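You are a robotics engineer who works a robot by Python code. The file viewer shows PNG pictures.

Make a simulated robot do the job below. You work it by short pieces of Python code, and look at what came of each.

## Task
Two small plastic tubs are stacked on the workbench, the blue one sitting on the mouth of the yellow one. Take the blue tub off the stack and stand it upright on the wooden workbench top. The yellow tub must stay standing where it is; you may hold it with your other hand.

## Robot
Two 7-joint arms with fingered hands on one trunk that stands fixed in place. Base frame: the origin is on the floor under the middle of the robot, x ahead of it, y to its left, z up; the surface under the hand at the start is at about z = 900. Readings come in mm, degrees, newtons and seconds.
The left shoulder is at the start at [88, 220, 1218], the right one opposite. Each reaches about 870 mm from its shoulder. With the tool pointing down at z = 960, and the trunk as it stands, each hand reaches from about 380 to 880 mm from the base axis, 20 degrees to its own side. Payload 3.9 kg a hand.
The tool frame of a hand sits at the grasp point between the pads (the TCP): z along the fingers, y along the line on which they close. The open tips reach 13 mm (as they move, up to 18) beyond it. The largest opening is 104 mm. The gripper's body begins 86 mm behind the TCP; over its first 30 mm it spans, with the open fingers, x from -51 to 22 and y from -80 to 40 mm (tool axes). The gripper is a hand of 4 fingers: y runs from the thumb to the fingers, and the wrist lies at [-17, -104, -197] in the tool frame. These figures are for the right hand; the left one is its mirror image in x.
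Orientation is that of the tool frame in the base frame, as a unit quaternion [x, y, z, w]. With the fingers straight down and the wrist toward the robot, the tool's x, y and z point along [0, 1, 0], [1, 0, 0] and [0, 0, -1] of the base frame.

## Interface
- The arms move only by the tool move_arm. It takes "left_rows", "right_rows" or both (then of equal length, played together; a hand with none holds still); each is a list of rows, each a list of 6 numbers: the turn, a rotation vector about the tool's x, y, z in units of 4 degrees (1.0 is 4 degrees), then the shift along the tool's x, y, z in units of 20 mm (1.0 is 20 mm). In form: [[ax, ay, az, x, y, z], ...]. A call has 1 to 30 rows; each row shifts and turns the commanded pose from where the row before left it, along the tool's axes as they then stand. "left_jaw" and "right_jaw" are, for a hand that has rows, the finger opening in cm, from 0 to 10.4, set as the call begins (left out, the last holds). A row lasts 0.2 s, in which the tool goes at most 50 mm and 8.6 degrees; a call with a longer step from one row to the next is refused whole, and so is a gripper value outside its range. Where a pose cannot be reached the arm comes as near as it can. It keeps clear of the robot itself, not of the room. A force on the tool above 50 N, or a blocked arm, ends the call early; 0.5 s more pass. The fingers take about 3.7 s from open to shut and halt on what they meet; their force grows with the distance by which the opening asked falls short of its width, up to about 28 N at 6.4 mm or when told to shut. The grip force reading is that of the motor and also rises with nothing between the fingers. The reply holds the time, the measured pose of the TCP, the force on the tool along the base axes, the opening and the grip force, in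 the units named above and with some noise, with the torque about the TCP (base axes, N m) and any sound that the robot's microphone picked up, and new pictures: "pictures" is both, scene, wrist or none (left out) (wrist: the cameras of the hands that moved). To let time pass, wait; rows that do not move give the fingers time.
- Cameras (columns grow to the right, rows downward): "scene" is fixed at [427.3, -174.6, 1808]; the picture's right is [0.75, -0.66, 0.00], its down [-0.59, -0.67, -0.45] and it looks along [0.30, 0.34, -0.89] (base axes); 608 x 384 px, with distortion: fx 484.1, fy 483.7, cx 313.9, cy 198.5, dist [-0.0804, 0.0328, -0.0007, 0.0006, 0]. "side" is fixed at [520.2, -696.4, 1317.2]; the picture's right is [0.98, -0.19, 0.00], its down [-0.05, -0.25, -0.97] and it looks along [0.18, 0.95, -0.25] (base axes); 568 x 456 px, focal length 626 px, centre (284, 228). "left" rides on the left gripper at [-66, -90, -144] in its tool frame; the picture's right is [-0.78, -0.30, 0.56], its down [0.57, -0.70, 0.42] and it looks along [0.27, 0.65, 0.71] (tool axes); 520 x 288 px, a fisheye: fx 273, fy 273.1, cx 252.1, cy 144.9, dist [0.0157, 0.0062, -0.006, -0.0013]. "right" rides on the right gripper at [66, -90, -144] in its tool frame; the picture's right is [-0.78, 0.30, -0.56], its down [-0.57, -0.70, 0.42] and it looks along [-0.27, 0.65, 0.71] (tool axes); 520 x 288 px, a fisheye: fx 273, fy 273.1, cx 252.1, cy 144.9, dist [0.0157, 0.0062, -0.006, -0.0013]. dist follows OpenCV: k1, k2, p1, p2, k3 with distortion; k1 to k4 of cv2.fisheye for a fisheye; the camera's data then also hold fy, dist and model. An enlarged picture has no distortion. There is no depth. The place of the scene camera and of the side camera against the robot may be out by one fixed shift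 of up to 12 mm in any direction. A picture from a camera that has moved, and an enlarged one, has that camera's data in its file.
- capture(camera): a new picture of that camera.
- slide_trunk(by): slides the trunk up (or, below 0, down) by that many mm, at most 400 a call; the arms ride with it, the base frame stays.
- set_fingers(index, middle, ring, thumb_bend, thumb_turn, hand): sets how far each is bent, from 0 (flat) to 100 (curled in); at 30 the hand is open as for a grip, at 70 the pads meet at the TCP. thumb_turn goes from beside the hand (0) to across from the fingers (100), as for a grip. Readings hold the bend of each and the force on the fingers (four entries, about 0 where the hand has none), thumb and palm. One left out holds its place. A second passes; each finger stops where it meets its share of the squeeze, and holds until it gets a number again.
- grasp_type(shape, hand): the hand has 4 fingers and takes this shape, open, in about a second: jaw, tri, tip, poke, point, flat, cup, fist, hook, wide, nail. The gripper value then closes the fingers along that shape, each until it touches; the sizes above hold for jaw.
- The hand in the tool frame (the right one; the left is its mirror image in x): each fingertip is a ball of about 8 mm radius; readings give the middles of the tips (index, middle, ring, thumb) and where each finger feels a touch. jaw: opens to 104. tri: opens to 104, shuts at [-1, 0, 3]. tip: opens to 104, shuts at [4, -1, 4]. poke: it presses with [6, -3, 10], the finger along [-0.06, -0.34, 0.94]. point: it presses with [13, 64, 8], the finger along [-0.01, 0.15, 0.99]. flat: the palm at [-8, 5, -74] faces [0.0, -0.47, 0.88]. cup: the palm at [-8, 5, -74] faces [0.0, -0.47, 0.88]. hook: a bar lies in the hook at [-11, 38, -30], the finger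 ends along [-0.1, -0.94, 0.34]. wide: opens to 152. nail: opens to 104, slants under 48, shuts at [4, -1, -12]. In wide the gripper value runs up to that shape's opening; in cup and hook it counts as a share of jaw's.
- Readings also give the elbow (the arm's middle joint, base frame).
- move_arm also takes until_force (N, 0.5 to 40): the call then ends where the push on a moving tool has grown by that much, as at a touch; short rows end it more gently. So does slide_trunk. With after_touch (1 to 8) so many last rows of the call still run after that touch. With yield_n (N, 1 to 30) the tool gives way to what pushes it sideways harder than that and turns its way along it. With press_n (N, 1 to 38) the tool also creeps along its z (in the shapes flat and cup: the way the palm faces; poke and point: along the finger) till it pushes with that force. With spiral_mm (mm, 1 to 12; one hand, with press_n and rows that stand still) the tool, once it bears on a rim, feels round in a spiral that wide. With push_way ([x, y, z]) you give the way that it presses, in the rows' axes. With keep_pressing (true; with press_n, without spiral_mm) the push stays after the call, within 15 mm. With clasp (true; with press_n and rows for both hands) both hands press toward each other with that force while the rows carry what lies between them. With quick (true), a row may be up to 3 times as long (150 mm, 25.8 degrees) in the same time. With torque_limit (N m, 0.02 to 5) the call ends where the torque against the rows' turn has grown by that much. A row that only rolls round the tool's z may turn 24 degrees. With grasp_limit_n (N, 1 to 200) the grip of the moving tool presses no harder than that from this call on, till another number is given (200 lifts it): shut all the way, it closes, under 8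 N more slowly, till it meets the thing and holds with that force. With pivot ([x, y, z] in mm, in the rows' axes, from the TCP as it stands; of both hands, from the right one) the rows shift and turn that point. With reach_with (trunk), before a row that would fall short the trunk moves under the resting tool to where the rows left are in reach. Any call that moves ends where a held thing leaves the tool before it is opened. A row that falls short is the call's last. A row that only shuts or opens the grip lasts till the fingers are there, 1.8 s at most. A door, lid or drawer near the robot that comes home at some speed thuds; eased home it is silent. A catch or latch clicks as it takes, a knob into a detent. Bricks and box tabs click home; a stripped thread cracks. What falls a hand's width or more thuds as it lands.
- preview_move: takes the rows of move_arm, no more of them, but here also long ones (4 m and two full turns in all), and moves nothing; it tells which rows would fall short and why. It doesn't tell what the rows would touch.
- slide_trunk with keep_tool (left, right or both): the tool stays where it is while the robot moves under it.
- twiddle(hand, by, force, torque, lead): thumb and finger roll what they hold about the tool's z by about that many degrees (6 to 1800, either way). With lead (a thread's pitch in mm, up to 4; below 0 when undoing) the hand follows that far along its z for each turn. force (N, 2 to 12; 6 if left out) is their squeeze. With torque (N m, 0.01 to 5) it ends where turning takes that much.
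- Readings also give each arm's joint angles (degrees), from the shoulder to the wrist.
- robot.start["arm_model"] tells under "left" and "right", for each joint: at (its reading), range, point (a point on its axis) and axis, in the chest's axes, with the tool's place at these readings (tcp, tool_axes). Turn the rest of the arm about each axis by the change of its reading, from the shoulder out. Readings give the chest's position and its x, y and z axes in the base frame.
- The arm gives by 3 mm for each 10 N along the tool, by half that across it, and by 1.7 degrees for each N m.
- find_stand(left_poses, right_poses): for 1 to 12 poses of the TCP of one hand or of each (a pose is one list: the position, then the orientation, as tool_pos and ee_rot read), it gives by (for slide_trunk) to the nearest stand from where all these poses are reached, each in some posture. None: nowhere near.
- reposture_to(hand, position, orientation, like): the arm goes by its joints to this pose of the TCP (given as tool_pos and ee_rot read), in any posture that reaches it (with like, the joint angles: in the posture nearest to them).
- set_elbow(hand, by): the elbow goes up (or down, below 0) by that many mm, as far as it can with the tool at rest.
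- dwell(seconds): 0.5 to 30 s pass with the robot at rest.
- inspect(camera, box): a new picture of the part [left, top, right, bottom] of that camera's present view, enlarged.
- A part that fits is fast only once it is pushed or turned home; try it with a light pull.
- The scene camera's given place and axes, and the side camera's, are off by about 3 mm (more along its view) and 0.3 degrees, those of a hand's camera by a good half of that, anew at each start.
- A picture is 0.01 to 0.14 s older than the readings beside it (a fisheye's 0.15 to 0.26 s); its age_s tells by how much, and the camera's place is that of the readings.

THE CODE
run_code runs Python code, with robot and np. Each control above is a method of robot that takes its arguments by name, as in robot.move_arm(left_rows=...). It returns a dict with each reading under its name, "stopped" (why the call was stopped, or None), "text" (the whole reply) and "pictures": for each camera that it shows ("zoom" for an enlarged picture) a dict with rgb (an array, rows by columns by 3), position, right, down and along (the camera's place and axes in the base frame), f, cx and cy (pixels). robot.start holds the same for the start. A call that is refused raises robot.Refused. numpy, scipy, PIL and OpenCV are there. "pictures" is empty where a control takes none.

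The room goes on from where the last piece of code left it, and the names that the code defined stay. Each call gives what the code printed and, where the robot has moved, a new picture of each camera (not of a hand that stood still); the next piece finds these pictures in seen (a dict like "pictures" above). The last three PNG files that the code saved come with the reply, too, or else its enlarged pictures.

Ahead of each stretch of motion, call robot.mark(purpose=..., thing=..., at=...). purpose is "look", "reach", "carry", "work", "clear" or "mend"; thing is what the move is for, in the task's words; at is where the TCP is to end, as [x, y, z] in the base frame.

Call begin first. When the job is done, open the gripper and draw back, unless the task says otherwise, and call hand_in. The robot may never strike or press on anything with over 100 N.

Request:
begin()

```text
The code runs in /workdir/runs/start0.
clock: 0.0
left_tool_pos: [550.3, 254.5, 1261.2]
left_ee_rot: [0.708, 0.706, 0.0, 0.0]
left_force: [0.4, -0.1, -0.4]
left_moment: [0.03, 0.01, 0.0]
left_width: 103.4
left_grip_force: 0.0
left_shape: jaw
left_bend: [30.0, 30.0, 30.0, 30.0, 98.0]
left_finger forces: [0.1, 0.0, 0.0, 0.0, 0.0, 0.0]
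left_fingertips: [[-11.3, 58.5, 3.0], [10.5, 60.4, 3.7], [34.8, 59.8, 0.1], [0.7, -60.4, 0.7]]
left_joint angles: [59.6, 69.2, -15.9, 116.3, 72.8, -105.0, 47.2]
left_elbow: [261.1, 452.7, 1218.4]
right_tool_pos: [516.0, -232.2, 1237.0]
right_ee_rot: [0.708, 0.707, 0.0, 0.0]
right_force: [0.3, -0.5, -1.0]
right_moment: [0.01, 0.01, 0.0]
right_width: 103.7
right_grip_force: 0.0
right_shape: jaw
right_bend: [30.0, 30.0, 30.0, 30.0, 98.0]
right_finger forces: [0.0, 0.0, 0.1, 0.0, 0.0, 0.0]
right_fingertips: [[12.1, 58.3, 2.3], [-11.4, 59.7, 4.1], [-34.3, 58.9, 0.2], [-0.1, -59.7, 0.7]]
right_joint angles: [63.7, 82.0, -23.0, 105.5, -98.3, 94.3, -143.8]
right_elbow: [223.9, -474.5, 1265.3]
trunk travel left (down, up): [-661.0, 279.0]
chest position: [1.5, -0.4, 1208.5]
chest axes: [[1.0, -0.0004, -0.0002], [0.0004, 1.0, 0.0], [0.0002, 0.0, 1.0]]
at 0 s; pictures: scene, right, left, side
```

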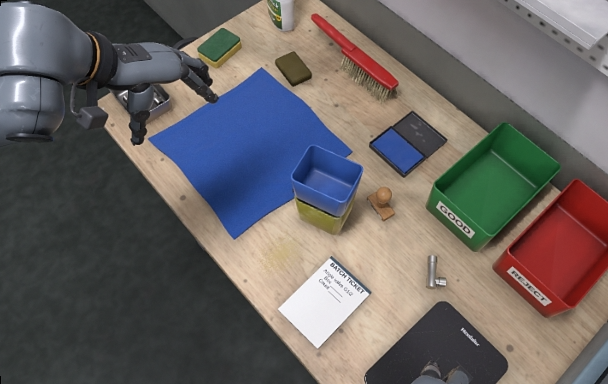

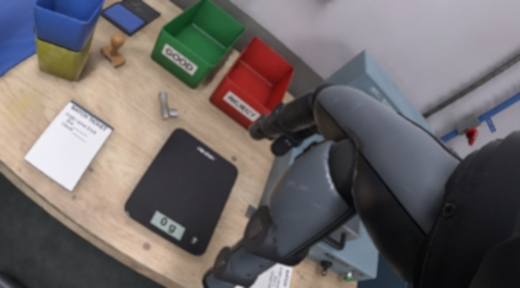

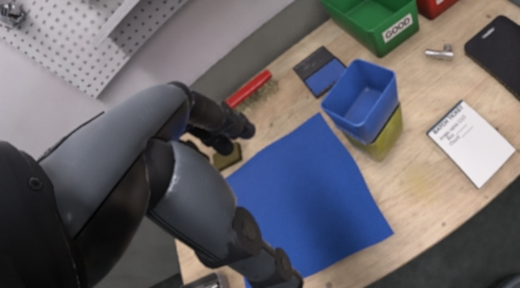

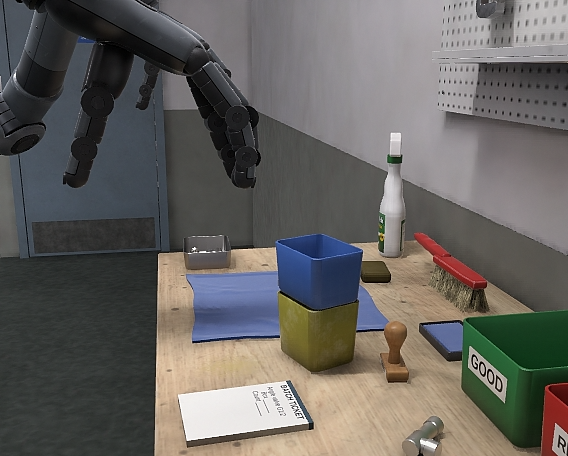

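```python
from PIL import Image
print(robot.start.keys())
for k,v in robot.start['pictures'].items():
    print(k,{a:b for a,b in v.items() if a!='rgb'})
z1=robot.inspect(camera='scene',box=[275,135,385,245])
z2=robot.inspect(camera='side',box=[245,225,405,385])
for n,z in (('a',z1),('b',z2)):
    p=z['pictures']['zoom']
    print({a:b for a,b in p.items() if a!='rgb'},p['rgb'].shape)
    Image.fromarray(p['rgb']).save(f'{n}.png')
```

```text
dict_keys(['stopped', 'text', 'clock', 'left_tool_pos', 'left_ee_rot', 'left_force', 'left_moment', 'left_width', 'left_grip_force', 'left_shape', 'left_bend', 'left_finger forces', 'left_fingertips', 'left_joint angles', 'left_elbow', 'right_tool_pos', 'right_ee_rot', 'right_force', 'right_moment', 'right_width', 'right_grip_force', 'right_shape', 'right_bend', 'right_finger forces', 'right_fingertips', 'right_joint angles', 'right_elbow', 'trunk travel left (down, up)', 'chest position', 'chest axes', 'pictures', 'arm_model'])
scene {'position': array([ 427.3, -174.6, 1808. ]), 'right': array([ 0.7477, -0.6641,  0.    ]), 'down': array([-0.5928, -0.6674, -0.4507]), 'along': array([ 0.2993,  0.337 , -0.8927]), 'f': 484.1, 'cx': 313.9, 'cy': 198.5, 'fy': 483.7, 'dist': array([-0.0804,  0.0328, -0.0007,  0.0006,  0.    ]), 'model': 'radial', 'age_s': 0.098}
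right {'position': array([ 425.3, -166.5, 1379.5]), 'right': array([ 0.2967, -0.7762,  0.5563]), 'down': array([-0.701 , -0.5726, -0.4251]), 'along': array([ 0.6485, -0.2638, -0.714 ]), 'f': 273.0, 'cx': 252.1, 'cy': 144.9, 'fy': 273.1, 'dist': array([ 0.0157,  0.0062, -0.006 , -0.0013]), 'model': 'fisheye', 'age_s': 0.215}
left {'position': array([ 461.6,  188.5, 1404. ]), 'right': array([-0.2969, -0.7754, -0.5573]), 'down': array([-0.7012,  0.5732, -0.424 ]), 'along': array([ 0.6482,  0.265 , -0.7139]), 'f': 273.0, 'cx': 252.1, 'cy': 144.9, 'fy': 273.1, 'dist': array([ 0.0157,  0.0062, -0.006 , -0.0013]), 'model': 'fisheye', 'age_s': 0.225}
side {'position': array([ 520.2, -696.4, 1317.2]), 'right': array([ 0.9826, -0.186 ,  0.    ]), 'down': array([-0.0465, -0.2454, -0.9683]), 'along': array([ 0.1801,  0.9514, -0.2498]), 'f': 626.4, 'cx': 284.0, 'cy': 228.0, 'age_s': 0.123}
{'position': array([ 427.3, -174.6, 1808. ]), 'right': array([ 0.7477, -0.6641,  0.    ]), 'down': array([-0.5928, -0.6674, -0.4507]), 'along': array([ 0.2993,  0.337 , -0.8927]), 'f': 1684.2, 'cx': 247.7, 'cy': 221.7, 'age_s': 0.098} (384, 608, 3)
{'position': array([ 520.2, -696.4, 1317.2]), 'right': array([ 0.9826, -0.186 ,  0.    ]), 'down': array([-0.0465, -0.2454, -0.9683]), 'along': array([ 0.1801,  0.9514, -0.2498]), 'f': 1785.3, 'cx': 167.1, 'cy': 8.5, 'age_s': 0.123} (456, 568, 3)
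at 0 s; pictures: a.png, b.png
```

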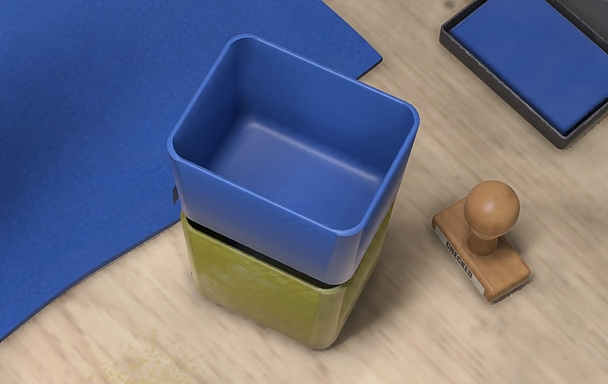

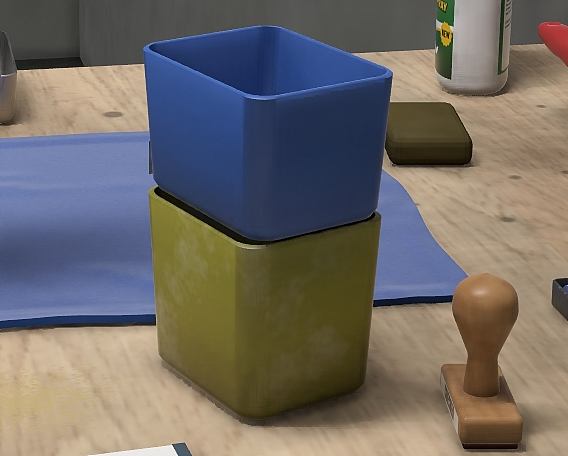

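```python
Z={}
def zoom(cam,box,name):
    z=robot.inspect(camera=cam,box=box)
    p=z['pictures']['zoom']; Z[name]=p
    print(name,{a:b for a,b in p.items() if a!='rgb'},p['rgb'].shape)
    im=Image.fromarray(p['rgb']); im=im.resize((im.width*2,im.height*2),Image.LANCZOS); im.save(f'{name}.png')
    return p
Z['a']=z1['pictures']['zoom'];Z['b']=z2['pictures']['zoom']
zoom('left',[300,45,430,170],'l1')
zoom('right',[15,0,130,95],'r1')
zoom('side',[265,225,375,335],'s1')
```

```text
l1 {'position': array([ 461.6,  188.5, 1404. ]), 'right': array([-0.2969, -0.7754, -0.5573]), 'down': array([-0.7012,  0.5732, -0.424 ]), 'along': array([ 0.6482,  0.265 , -0.7139]), 'f': 840.2, 'cx': -149.6, 'cy': 402.8, 'age_s': 0.225} (520, 520, 3)
r1 {'position': array([ 425.3, -166.5, 1379.5]), 'right': array([ 0.2967, -0.7762,  0.5563]), 'down': array([-0.701 , -0.5726, -0.4251]), 'along': array([ 0.6485, -0.2638, -0.714 ]), 'f': 608.5, 'cx': 814.0, 'cy': 568.6, 'age_s': 0.215} (520, 520, 3)
s1 {'position': array([ 520.2, -696.4, 1317.2]), 'right': array([ 0.9826, -0.186 ,  0.    ]), 'down': array([-0.0465, -0.2454, -0.9683]), 'along': array([ 0.1801,  0.9514, -0.2498]), 'f': 2596.8, 'cx': 134.8, 'cy': 12.4, 'age_s': 0.123} (456, 568, 3)
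at 0 s; pictures: l1.png, r1.png, s1.png
```

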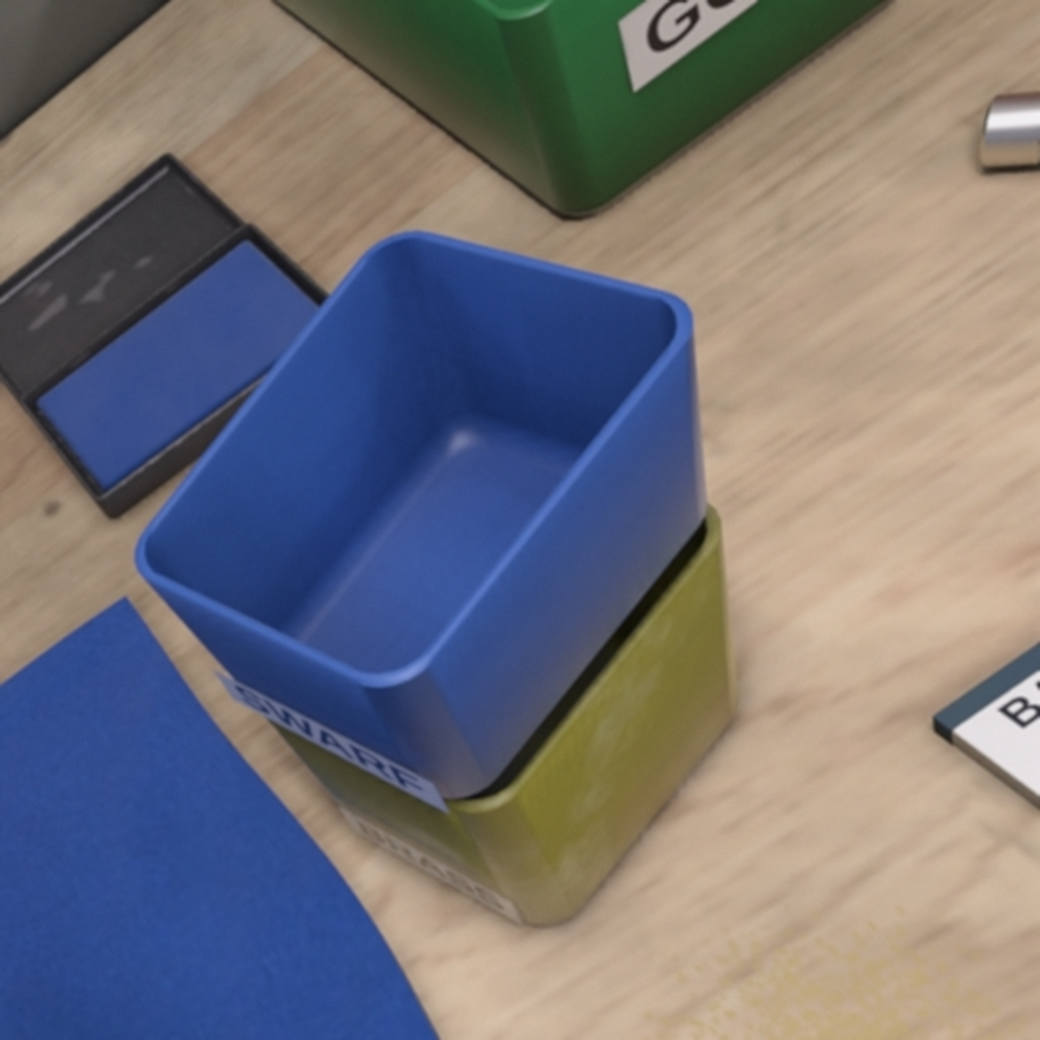

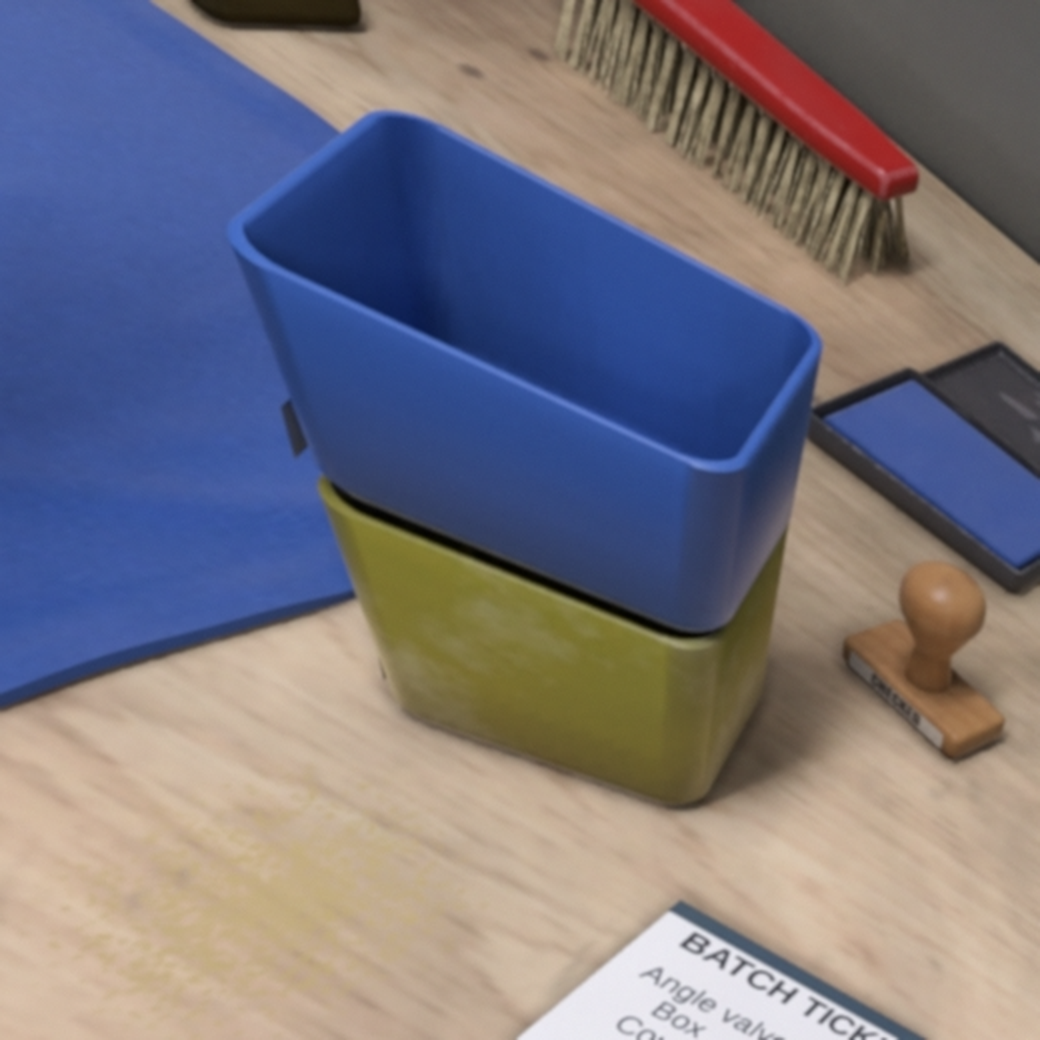

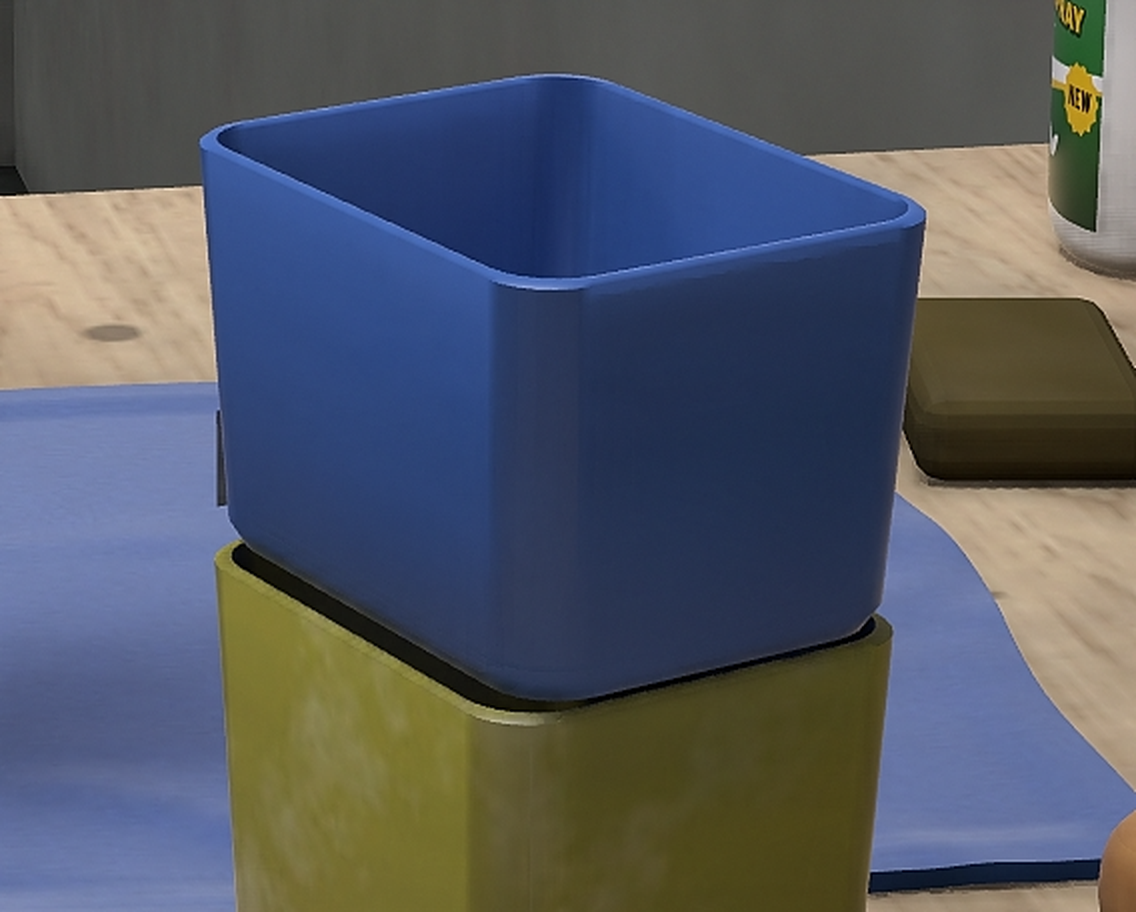

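```python
import cv2
from scipy.optimize import least_squares
from scipy.spatial.transform import Rotation as Rot
def ray(p,u,v):
    if 'dist' in p:
        K=np.array([[p['f'],0,p['cx']],[0,p.get('fy',p['f']),p['cy']],[0,0,1]])
        pt=np.array([[[u,v]]],float)
        xy=(cv2.fisheye.undistortPoints(pt,K,p['dist']) if p['model']=='fisheye' else cv2.undistortPoints(pt,K,p['dist']))[0,0]
    else: xy=[(u-p['cx'])/p['f'],(v-p['cy'])/p['f']]
    d=p['right']*xy[0]+p['down']*xy[1]+p['along']; return np.array(p['position']),d/np.linalg.norm(d)
def onz(p,u,v,z):
    o,d=ray(p,u,v); return o+d*(z-o[2])/d[2]
def proj(p,P):
    P=np.atleast_2d(P)-p['position']; c=np.stack([P@p['right'],P@p['down'],P@p['along']],1)
    if 'dist' in p:
        K=np.array([[p['f'],0,p['cx']],[0,p.get('fy',p['f']),p['cy']],[0,0,1]])
        if p['model']=='fisheye': return cv2.fisheye.projectPoints(c[None],np.zeros(3),np.zeros(3),K,p['dist'])[0][0]
        return cv2.projectPoints(c,np.zeros(3),np.zeros(3),K,p['dist'])[0][:,0]
    return np.stack([p['f']*c[:,0]/c[:,2]+p['cx'],p['f']*c[:,1]/c[:,2]+p['cy']],1)
def tri(obs):
    A=np.zeros((3,3));b=np.zeros(3);rs=[]
    for p,u,v in obs:
        o,d=ray(p,u,v);M=np.eye(3)-np.outer(d,d);A+=M;b+=M@o;rs.append((o,M))
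    X=np.linalg.solve(A,b); return X,[round(float(np.linalg.norm(M@(X-o))),1) for o,M in rs]
a,b,s1,l1,r1=[Z[k] for k in('a','b','s1','l1','r1')]
np.set_printoptions(precision=1,suppress=True)
print(tri([(a,170,150),(s1,207/2,140/2),(l1,395/2,680/2),(r1,236/2,234/2)]))
print(tri([(a,243,37),(s1,570/2,76/2),(l1,142/2,560/2),(r1,390/2,115/2)]))
print(tri([(a,416,113),(s1,919/2,213/2),(l1,405/2,237/2),(r1,812/2,330/2)]))
print(tri([(a,347,233),(s1,535/2,284/2),(l1,681/2,305/2),(r1,725/2,466/2)]))
print('yellow rim')
print(tri([(a,182,214),(s1,222/2,556/2),(l1,485/2,805/2),(r1,322/2,488/2)]))
print(tri([(a,332,291),(s1,520/2,718/2),(l1,715/2,515/2),(r1,700/2,640/2)]))
print('bottom')
print(tri([(a,320,350),(b,257,418),(r1,685/2,805/2)]))
# ortho map
sc=robot.start['pictures']['scene']
def ortho(p,z=900,x0=330,x1=1000,y0=-350,y1=600,s=1.3):
    xs=np.arange(x1,x0,-1/s);ys=np.arange(y1,y0,-1/s)
    Y,X=np.meshgrid(ys,xs);P=np.stack([X.ravel(),Y.ravel(),np.full(X.size,z)],1)
    uv=proj(p,P).astype(np.float32)
    im=cv2.remap(p['rgb'],uv[:,0].reshape(X.shape),uv[:,1].reshape(X.shape),cv2.INTER_CUBIC)
    for x in range(int(np.ceil(x0/50)*50),x1,50):
        r=int((x1-x)*s);cv2.line(im,(0,r),(im.shape[1],r),(255,255,255) if x%100==0 else (150,150,150),1);cv2.putText(im,str(x),(2,r-2),0,0.45,(255,255,0),1)
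    for y in range(int(np.ceil(y0/50)*50),y1,50):
        c=int((y1-y)*s);cv2.line(im,(c,0),(c,im.shape[0]),(255,255,255) if y%100==0 else (150,150,150),1);cv2.putText(im,str(y),(c+2,12),0,0.45,(255,255,0),1)
    return im
Image.fromarray(ortho(sc)).save('o.png')
print(robot.start['arm_model'])
```

```text
(array([ 671.6,  153.2, 1072.5]), [5.2, 2.2, 0.4, 6.6])
(array([ 741.9,  179.6, 1071.9]), [5.0, 3.1, 0.5, 7.1])
(array([ 776.7,   84.9, 1073. ]), [7.1, 2.0, 1.7, 7.2])
(array([ 706.9,   59. , 1073.4]), [6.9, 2.0, 1.9, 8.5])
yellow rim
(array([673.9, 149.8, 998.3]), [7.6, 2.1, 1.8, 7.1])
(array([705.5,  63.7, 999.1]), [6.9, 1.3, 0.6, 7.6])
bottom
(array([707.5,  69.2, 906.7]), [6.9, 3.2, 7.9])
{'left': {'at': [59.61, 69.22, -15.91, 116.28, 72.79, -104.95, 47.23], 'range': [[-66.0, 170.0], [-23.0, 147.0], [-147.0, 147.0], [2.0, 144.0], [-164.0, 164.0], [-115.0, 115.0], [-172.0, 172.0]], 'point': [[69.8, 153.5, 0.1], [87.5, 220.1, 9.8], [133.5, 293.4, 4.2], [261.0, 453.3, 10.2], [324.2, 393.6, 82.5], [445.7, 270.9, 248.9], [478.8, 270.9, 205.0]], 'axis': [[0.0001, -0.9553, -0.2955], [0.5057, -0.2549, 0.8242], [-0.5307, -0.8451, 0.0643], [0.5155, -0.3821, -0.767], [-0.3683, 0.7094, -0.6009], [-0.5866, -0.6787, -0.4418], [-0.6019, 0.0004, 0.7986]], 'slides': [False, False, False, False, False, False, False], 'tcp': [550.1, 254.1, 52.4], 'tool_axes': [[0.0006, 1.0, 0.0], [1.0, -0.0006, 0.0001], [0.0001, 0.0, -1.0]]}, 'right': {'at': [63.7, 82.04, -23.04, 105.46, -98.32, 94.32, -143.8], 'range': [[-66.0, 170.0], [-23.0, 147.0], [-147.0, 147.0], [2.0, 144.0], [-164.0, 164.0], [-115.0, 115.0], [-172.0, 172.0]], 'point': [[69.8, -153.5, 0.1], [88.2, -219.7, 11.0], [121.2, -299.5, 18.6], [219.9, -475.2, 53.9], [301.8, -434.6, 120.5], [411.2, -248.5, 224.9], [444.3, -248.5, 180.9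]], 'axis': [[-0.0001, -0.9553, 0.2955], [-0.4429, -0.2649, -0.8566], [0.3809, -0.9204, 0.0878], [-0.5736, -0.1608, 0.8032], [0.5974, 0.5888, 0.5445], [-0.4715, 0.8071, -0.3554], [0.6019, 0.0, -0.7986]], 'slides': [False, False, False, False, False, False, False], 'tcp': [515.7, -231.6, 28.3], 'tool_axes': [[0.0002, 1.0, 0.0001], [1.0, -0.0002, 0.0], [0.0, 0.0001, -1.0]]}}
at 0 s; pictures: o.png
```

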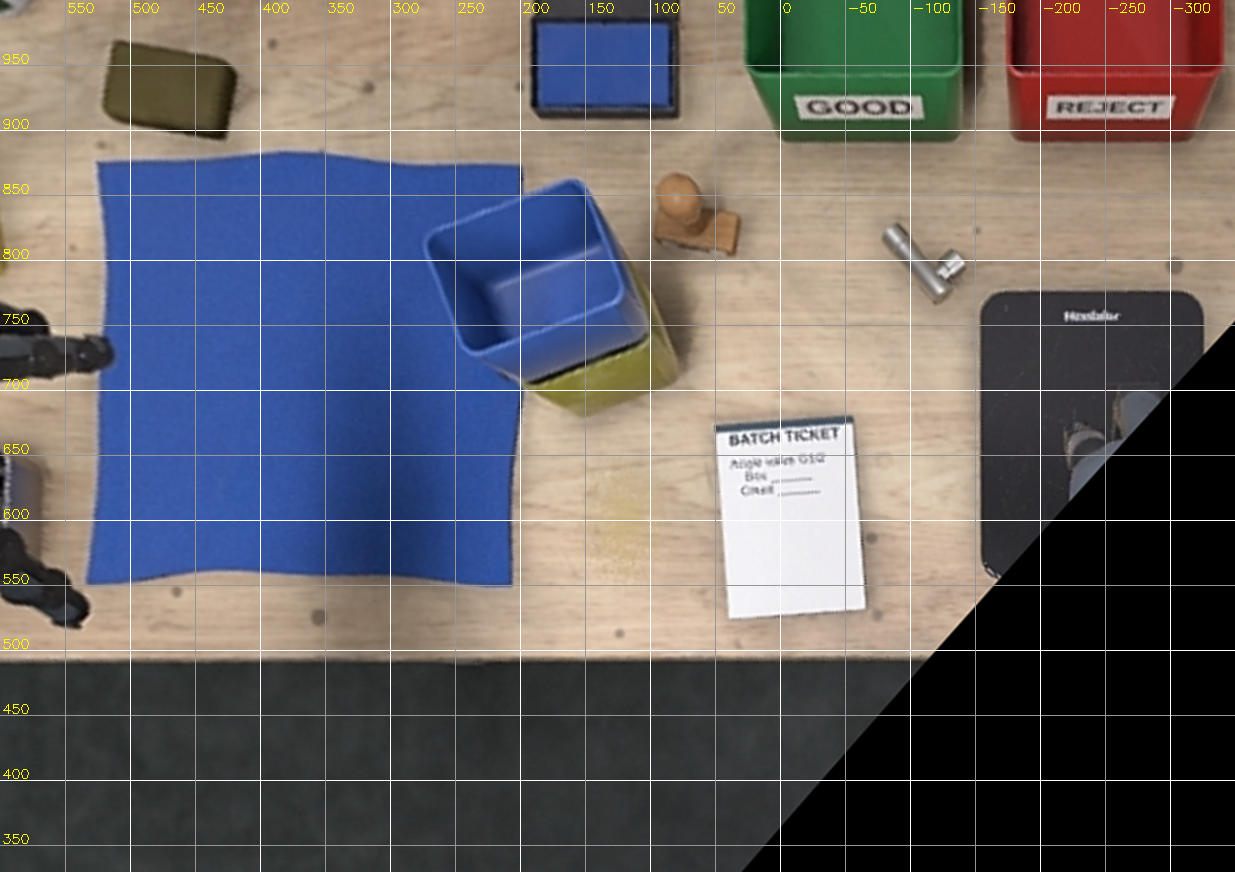

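```python
for nm,idx in (('hand',(2,3)),('fixed',(0,1))):
  print(nm)
  for ob in ([(a,170,150),(s1,207/2,140/2),(l1,395/2,680/2),(r1,236/2,234/2)],
   [(a,243,37),(s1,570/2,76/2),(l1,142/2,560/2),(r1,390/2,115/2)],
   [(a,416,113),(s1,919/2,213/2),(l1,405/2,237/2),(r1,812/2,330/2)],
   [(a,347,233),(s1,535/2,284/2),(l1,681/2,305/2),(r1,725/2,466/2)],
   [(sc,331.5,256.5),(b,186,443),(l1,934/2,719/2),(r1,680/2,901/2)]):
    print(tri([ob[i] for i in idx]))
def rrect(cx,cy,yaw,W,L,r,z,n=12,m=20):
    pts=[]
    cs=[(1,1),(-1,1),(-1,-1),(1,-1)]
    for k,(sx,sy) in enumerate(cs):
        t=np.linspace(k*np.pi/2,(k+1)*np.pi/2,n)
        pts.append(np.stack([sx*(W/2-r)+r*np.cos(t),sy*(L/2-r)+r*np.sin(t)],1))
    out=[]
    for k in range(4):
        out.append(pts[k]); out.append(np.linspace(pts[k][-1],pts[(k+1)%4][0],m+2)[1:-1])
    P=np.vstack(out);c,s=np.cos(np.radians(yaw)),np.sin(np.radians(yaw))
    return np.stack([cx+c*P[:,0]-s*P[:,1],cy+s*P[:,0]+c*P[:,1],np.full(len(P),z)],1)
def dpoly(q,poly):
    A=poly;B=np.roll(poly,-1,0);d=B-A
    t=np.clip(((q-A)*d).sum(1)/(d*d).sum(1),0,1);e=q-(A+t[:,None]*d);n=np.linalg.norm(e,axis=1);i=n.argmin()
    return n[i]*np.sign(d[i,0]*e[i,1]-d[i,1]*e[i,0])
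E={'a':[(167,147),(200,87),(230,41),(245,34),(320,65),(405,101),(419,120),(395,172),(363,227),(343,236),(260,203),(180,166)],
 's1':np.array([(201,143),(240,120),(400,93),(560,73),(610,82),(760,140),(905,198),(926,215),(890,232),(740,261),(585,288),(535,291),(490,279),(350,218),(215,157)])/2-0.25,
 'l1':np.array([(136,560),(155,525),(260,385),(370,251),(412,231),(540,259),(665,291),(692,320),(680,348),(550,515),(425,673),(385,687),(345,677),(250,634),(150,583)])/2-0.25,
 'r1':np.array([(230,235),(245,210),(310,155),(360,120),(392,111),(440,123),(600,205),(795,312),(821,347),(785,410),(745,466),(718,473),(685,463),(460,358),(245,256)])/2-0.25}
def camadj(k,x):
    p=dict(Z[k]); i=['a','s1','l1','r1'].index(k)
    p['position']=p['position']+x[10+3*i:13+3*i]+(x[7:10] if i<2 else 0); return p
def res(x):
    P=rrect(*x[:7]);r=[]
    for k in E:
        uv=proj(camadj(k,x),P)
        r+= [dpoly(np.array(q,float),uv)/1.0 for q in E[k]]
    r+=list(x[7:10]/7)+list(x[10:16]/4)+list(x[16:22]/2)
    return np.array(r)
x0=np.r_[724,119,20,82,108,10,1072,np.zeros(15)]
f=least_squares(res,x0);X=f.x;print(X,np.std(f.fun))
```

```text
hand
(array([ 676.7,  152. , 1065.2]), [0.4, 0.4])
(array([ 747.4,  179.1, 1063.3]), [1.1, 1.1])
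(array([ 781.9,   81.6, 1065.6]), [0.0, 0.0])
(array([ 714.7,   55.7, 1064.3]), [1.2, 1.2])
(array([674.1,  36.4, 901.6]), [0.3, 0.3])
fixed
(array([ 671.3,  158.8, 1072.6]), [0.2, 0.2])
(array([ 742.4,  184.1, 1073.9]), [0.2, 0.2])
(array([ 778.6,   92.5, 1072.6]), [0.2, 0.2])
(array([ 706.7,   66.3, 1072.5]), [0.6, 0.6])
(array([669.2,  45.5, 912.3]), [0.4, 0.4])
[ 729.3  117.4   20.9   85.4  110.8   13.2 1065.5    3.3   -6.9   -3.8
   -0.8   -3.6    3.1    1.9    1.3   -4.3   -0.    -0.8   -0.7   -0.2
    1.3    1. ] 0.8445082280620073
at 0 s; pictures: none, as the robot has not moved
```

```python
zoom('left',[340,90,520,260],'l2')
zoom('scene',[215,190,355,320],'c2')
zoom('side',[40,20,290,210],'s2')
```

```text
l2 {'position': array([ 461.6,  188.5, 1404. ]), 'right': array([-0.3, -0.8, -0.6]), 'down': array([-0.7,  0.6, -0.4]), 'along': array([ 0.6,  0.3, -0.7]), 'f': 407.6, 'cx': -136.5, 'cy': 180.7, 'age_s': 0.225} (520, 520, 3)
c2 {'position': array([ 427.3, -174.6, 1808. ]), 'right': array([ 0.7, -0.7,  0. ]), 'down': array([-0.6, -0.7, -0.5]), 'along': array([ 0.3,  0.3, -0.9]), 'f': 1416.3, 'cx': 389.5, 'cy': 24.8, 'age_s': 0.098} (384, 608, 3)
s2 {'position': array([ 520.2, -696.4, 1317.2]), 'right': array([ 1. , -0.2,  0. ]), 'down': array([-0. , -0.2, -1. ]), 'along': array([ 0.2,  1. , -0.2]), 'f': 1423.2, 'cx': 554.4, 'cy': 484.7, 'age_s': 0.123} (456, 568, 3)
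at 0 s; pictures: l2.png, c2.png, s2.png
```

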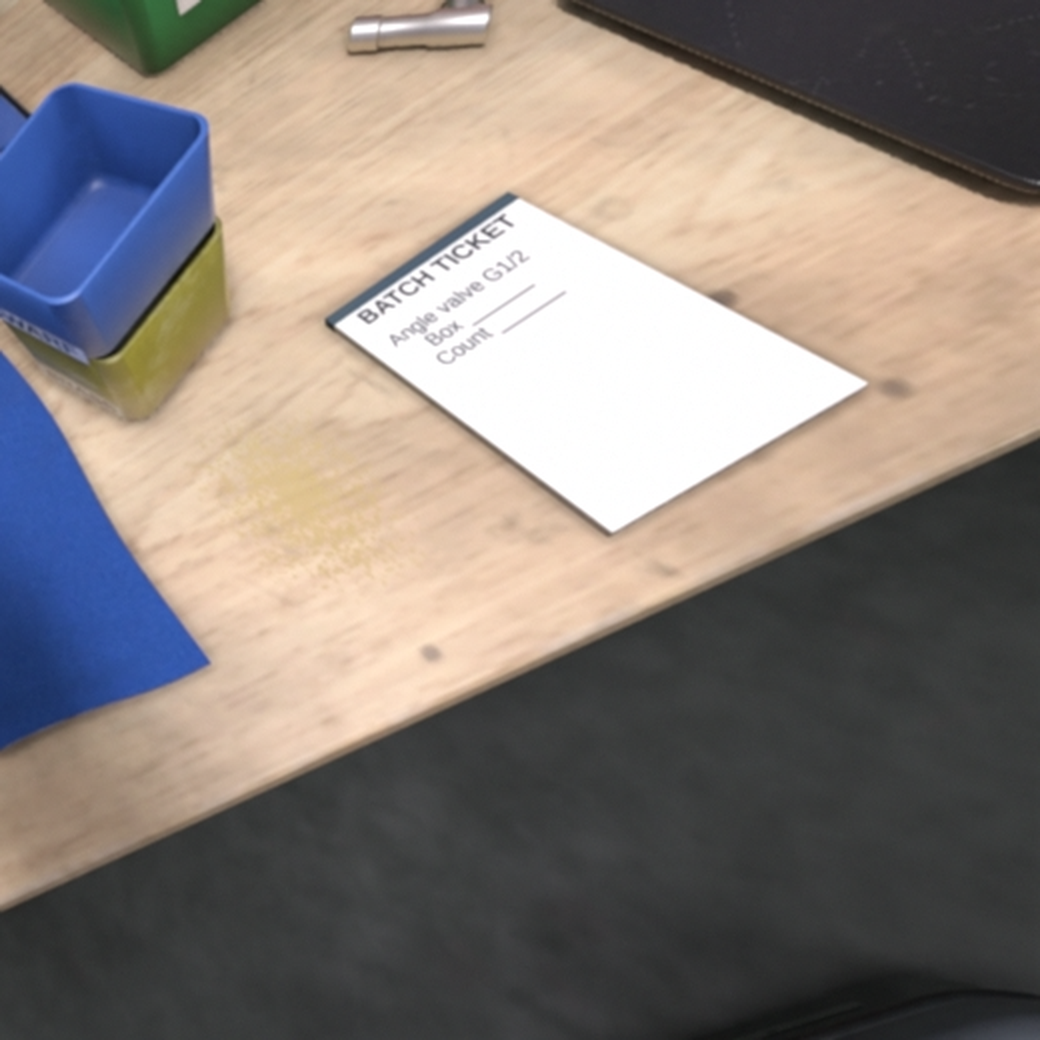

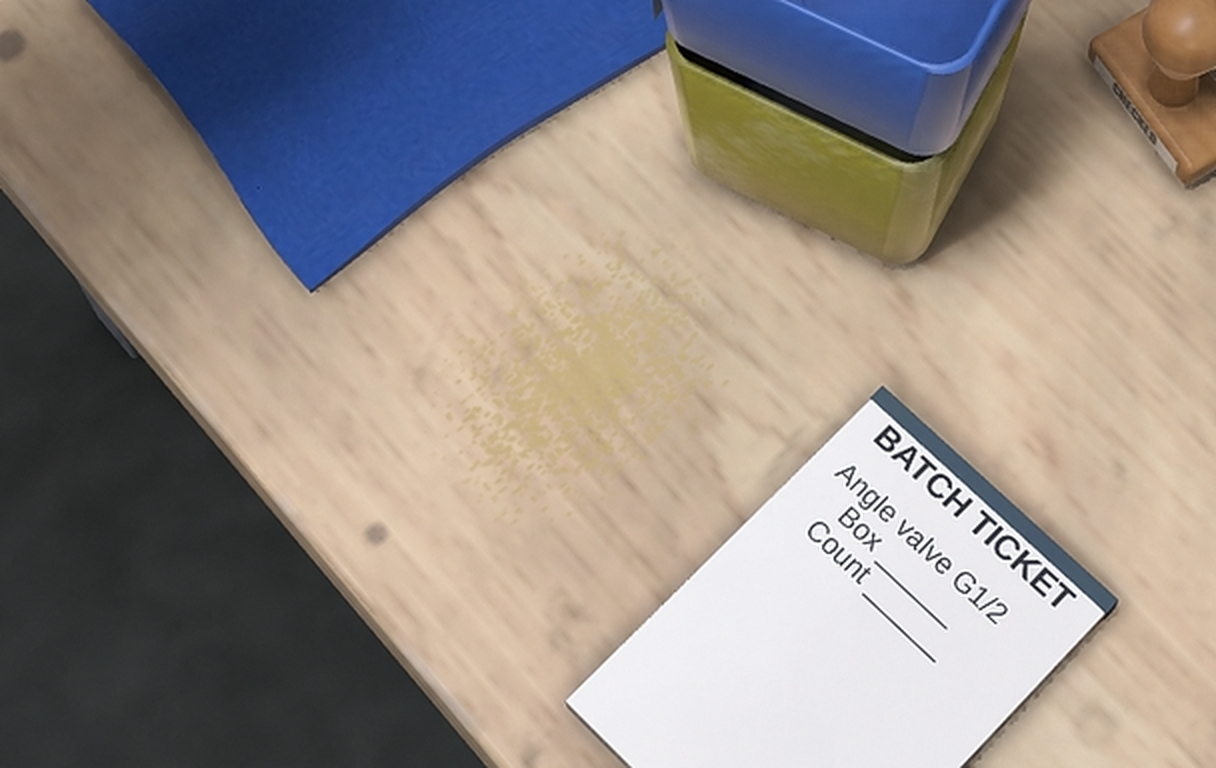

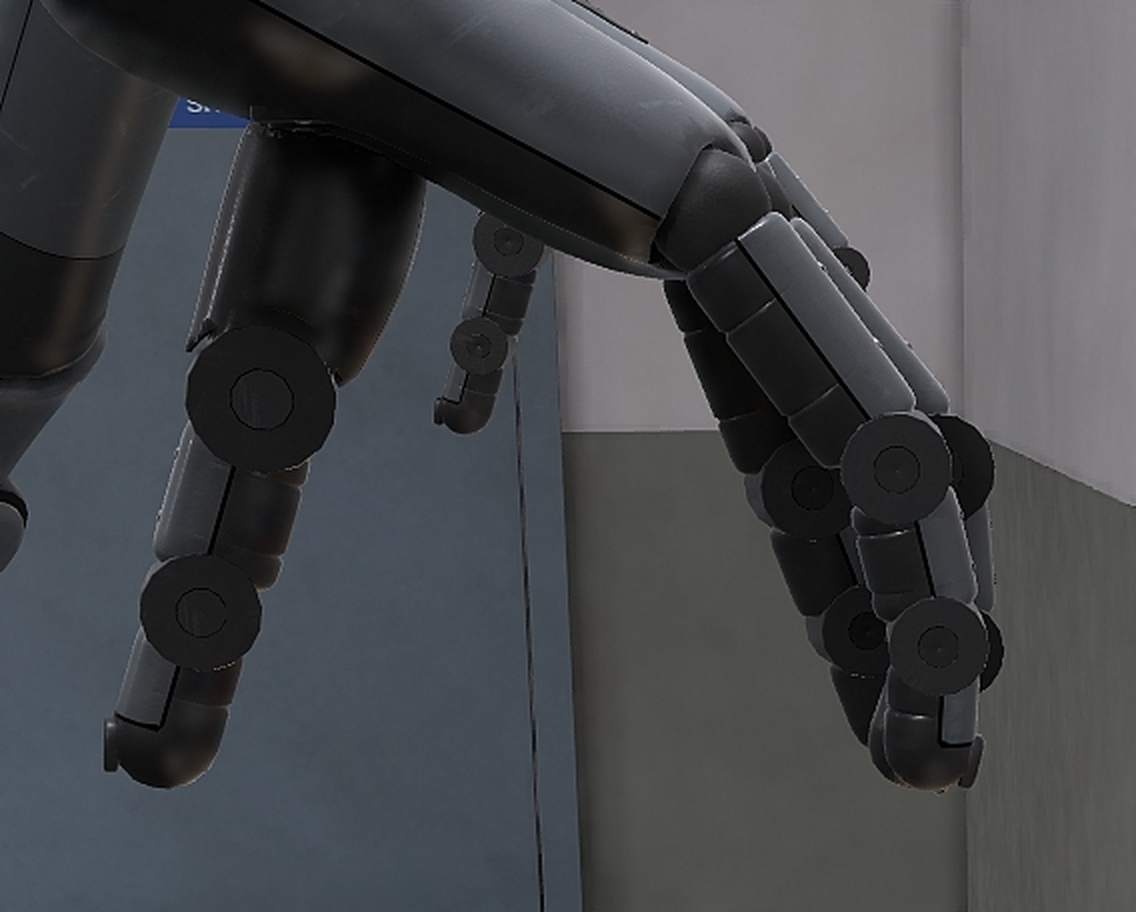

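```python
def adj(p,k):
    p=dict(p); i=['scene','side','left','right'].index(k)
    p['position']=p['position']+X[10+3*i:13+3*i]+(X[7:10] if i<2 else 0); return p
s2=adj(Z['s2'],'side');c2=adj(Z['c2'],'scene');l2=Z['l2']
tcp=np.array(robot.start['right_tool_pos'])
print('thumb')
for u,v in [(170,735),(165,787),(224,735),(238,680),(262,610),(282,575),(305,480)]:
    o,d=ray(s2,u/2,v/2);P=o+d*(tcp[1]-o[1])/d[1];print(P-tcp)
print('index')
for u,v in [(865,742),(832,680),(808,630),(770,540),(748,480)]:
    o,d=ray(s2,u/2,v/2);P=o+d*(tcp[1]+12-o[1])/d[1];print(P-tcp)
print('ring')
for u,v in [(930,788),(885,735),(888,680),(875,610),(855,530),(842,470)]:
    o,d=ray(s2,u/2,v/2);P=o+d*(tcp[1]-35-o[1])/d[1];print(P-tcp)
print('knot',tri([(c2,376/2,533/2),(l2,431/2,653/2)]))
print('cloth',tri([(c2,311/2,291/2),(l2,209/2,663/2)]))
print('pad',tri([(c2,567/2,702/2),(l2,611/2,532/2)]),tri([(c2,882/2,386/2),(l2,326/2,320/2)]))
for u,v in [(314,293),(400,225),(500,148),(660,55),(200,430),(400,660)]: print(onz(c2,u/2,v/2,898))
# yellow rim fit
EY={'a':[(180,215),(190,228),(250,259),(315,292),(335,294),(347,286)],
 's1':np.array([(215,562),(228,580),(350,650),(470,714),(520,725),(570,720),(720,684),(875,647),(893,630)])/2-.25,
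 'l1':np.array([(720,520),(710,550),(610,680),(510,802),(480,812),(455,810)])/2-.25,
 'r1':np.array([(318,487),(330,505),(500,578),(665,643),(700,648),(725,637)])/2-.25}
def resy(x):
    P=rrect(*x);r=[]
    for k in EY:
        uv=proj(camadj(k,X),P); r+=[dpoly(np.array(q,float),uv) for q in EY[k]]
    return np.array(r+[(x[5]-13)/1])
fy=least_squares(resy,np.r_[727,117,21,82,106,13,991]);print(fy.x,np.std(fy.fun))

def Rdown(yaw):
    return Rot.from_euler('z',yaw,degrees=True)*Rot.from_matrix(np.array([[0,1,0],[1,0,0],[0,0,-1]]).T)
def rows_from(p0,R0,poses):
    rows=[];p=np.array(p0,float);R=R0
    for q,Q in poses:
        rows.append(list(np.degrees((R.inv()*Q).as_rotvec())/4)+list(R.inv().apply(np.array(q)-p)/20));p=np.array(q,float);R=Q
    return [[float(v) for v in r] for r in rows]
p0=np.array(robot.start['left_tool_pos']);R0=Rot.from_quat(robot.start['left_ee_rot'])
print(robot.preview_move(left_rows=rows_from(p0,R0,[([729,112,1100],Rdown(21)),([729,112,1049],Rdown(21)),([729,112,1085],Rdown(21)),([585,110,1070],Rdown(0)),([585,110,955],Rdown(0)),([570,130,1120],Rdown(0))]))['text'])
```

```text
thumb
[-54.4   0.   -5.3]
[-55.8   0.  -13.7]
[-46.1   0.   -5.5]
[-43.3   0.    3.3]
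[-38.8   0.   14.3]
[-35.3   0.   19.8]
[-30.8   0.   34.6]
index
[ 58.   12.  -12.1]
[52.6 12.  -1.3]
[48.7 12.   7.4]
[42.8 12.  22.6]
[39.4 12.  32.6]
ring
[ 63.2 -35.  -11.5]
[ 56.4 -35.   -2.9]
[ 57.  -35.    5.6]
[ 55.2 -35.   16.5]
[ 52.4 -35.   28.7]
[ 50.7 -35.   37.7]
knot (array([515.4, 113.3, 896.4]), [0.6, 0.6])
cloth (array([552.1, 196.4, 896.2]), [0.3, 0.3])
pad (array([526.1,  26.3, 903.4]), [0.6, 0.6]) (array([673.2,  37.4, 905.1]), [0.8, 0.8])
[552.4 194.4 898. ]
[590.4 194.8 898. ]
[635.1 194.6 898. ]
[701.3 185.  898. ]
[493.6 180.4 898. ]
[495.5  74.1 898. ]
[729.1 117.6  20.9  84.7 100.6  12.7 990.4] 1.1622135179051096
every row is in reach
left fingertips at the last pose, as now bent (base frame): [[629.0, 118.0, 1117.0], [630.0, 141.0, 1116.0], [630.0, 165.0, 1120.0], [510.0, 129.0, 1119.0]]
at 0 s; pictures: scene, side
```

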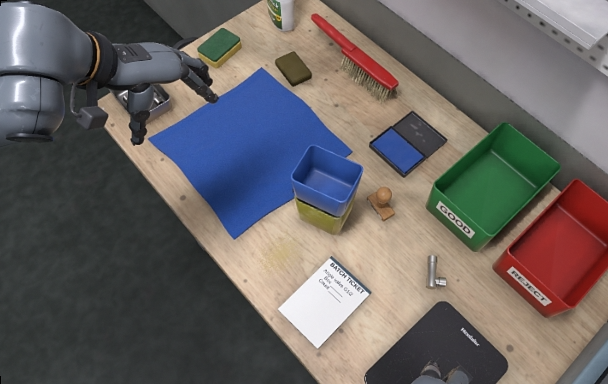

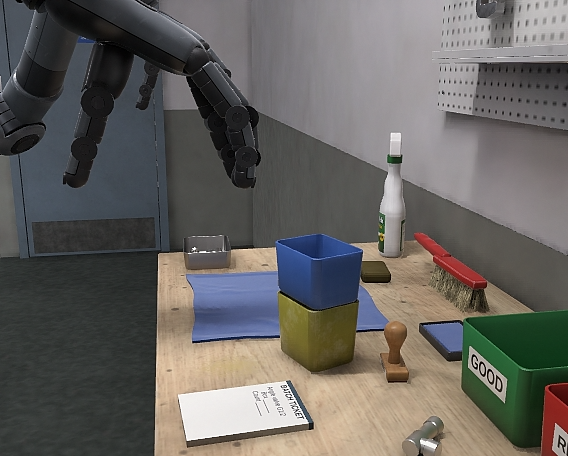

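```python
cmd={'p':p0.copy(),'R':R0}
def curve(ctrl,R1,n,ease=True):
    from math import comb
    C=np.array([cmd['p']]+[np.array(c,float) for c in ctrl]);k=len(C)-1
    t=np.linspace(0,1,400);B=sum(comb(k,i)*((1-t)**(k-i)*t**i)[:,None]*C[i] for i in range(k+1))
    s=np.r_[0,np.cumsum(np.linalg.norm(np.diff(B,axis=0),axis=1))];s/=s[-1]
    u=np.arange(1,n+1)/n
    if ease: u=0.3*u+0.7*(3*u**2-2*u**3)
    rv=(cmd['R'].inv()*R1).as_rotvec()
    return [(np.array([np.interp(w,s,B[:,j]) for j in range(3)]),cmd['R']*Rot.from_rotvec(rv*w)) for w in u]
def show(r):
    for k in ('stopped','clock','left_tool_pos','left_ee_rot','left_force','left_moment','left_width','left_grip_force','left_bend','left_finger forces','left_fingertips','left_elbow'): print(k,r.get(k))
def play(poses,**kw):
    r=robot.move_arm(left_rows=rows_from(cmd['p'],cmd['R'],poses),**kw)
    if r['stopped']: cmd['p']=np.array(r['left_tool_pos']);cmd['R']=Rot.from_quat(r['left_ee_rot'])
    else: cmd['p'],cmd['R']=np.array(poses[-1][0],float),poses[-1][1]
    return r
pre=[729,113,1095]
poses=curve([[690,145,1230],[729,113,1160],pre],Rdown(21),11)
print(robot.preview_move(left_rows=rows_from(cmd['p'],cmd['R'],poses))['text'])
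robot.mark(purpose='reach',thing='blue tub',at=[729,113,1053])
robot.grasp_type(shape='wide',hand='left')
r=play(poses,left_jaw=12.4);print(r['text'])
zoom('side',[245,175,395,325],'s3')
zoom('scene',[275,105,390,220],'c3')
```

```text
every row is in reach
left fingertips at the last pose, as now bent (base frame): [[789.0, 123.0, 1092.0], [781.0, 145.0, 1091.0], [773.0, 167.0, 1095.0], [673.0, 91.0, 1094.0]]
clock: 3.8
left_tool_pos: [729.7, 113.3, 1092.8]
left_ee_rot: [0.564, 0.826, -0.001, 0.0]
left_force: [0.0, 0.1, 0.5]
left_moment: [0.0, 0.03, 0.01]
left_width: 125.2
left_grip_force: 0.0
left_shape: wide
left_bend: [26.0, 25.0, 23.0, 0.0, 97.0]
left_finger forces: [0.0, 0.1, 0.0, 0.0, 0.0, 0.1]
left_fingertips: [[-12.9, 68.4, -3.5], [10.4, 70.2, -2.7], [35.8, 69.6, -5.3], [0.2, -70.6, -3.5]]
left_joint angles: [75.2, 36.5, -54.7, 78.0, 44.2, -90.3, 70.3]
left_elbow: [364.2, 303.4, 1195.0]
right_tool_pos: [516.3, -232.4, 1236.8]
right_ee_rot: [0.708, 0.707, 0.0, 0.0]
right_force: [-0.6, -0.4, -0.2]
right_moment: [-0.01, 0.01, -0.03]
right_width: 103.7
right_grip_force: 0.0
right_shape: jaw
right_bend: [30.0, 30.0, 30.0, 30.0, 98.0]
right_finger forces: [0.0, 0.0, 0.1, 0.0, 0.0, 0.1]
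right_fingertips: [[12.1, 58.3, 2.3], [-11.4, 59.7, 4.1], [-35.4, 60.7, -0.6], [-0.1, -59.7, 0.7]]
right_joint angles: [63.9, 82.0, -23.1, 105.3, -98.3, 94.5, -143.9]
right_elbow: [223.2, -474.7, 1261.3]
left joints allow a turn about the tool's z of: [100.0, -50.0]
trunk travel left (down, up): [-661.0, 279.0]
chest position: [-0.1, 0.4, 1207.3]
chest axes: [[1.0, 0.0001, -0.0002], [-0.0001, 1.0, 0.0002], [0.0002, -0.0002, 1.0]]
s3 {'position': array([ 520.2, -696.4, 1317.2]), 'right': array([ 1. , -0.2,  0. ]), 'down': array([-0. , -0.2, -1. ]), 'along': array([ 0.2,  1. , -0.2]), 'f': 1904.3, 'cx': 174.6, 'cy': 161.1, 'age_s': 0.117} (456, 568, 3)
c3 {'position': array([ 427.3, -174.6, 1808. ]), 'right': array([ 0.7, -0.7,  0. ]), 'down': array([-0.6, -0.7, -0.5]), 'along': array([ 0.3,  0.3, -0.9]), 'f': 1609.0, 'cx': 241.8, 'cy': 312.2, 'age_s': 0.125} (384, 608, 3)
at 4 s; pictures: scene, left, side, s3.png, c3.png
```

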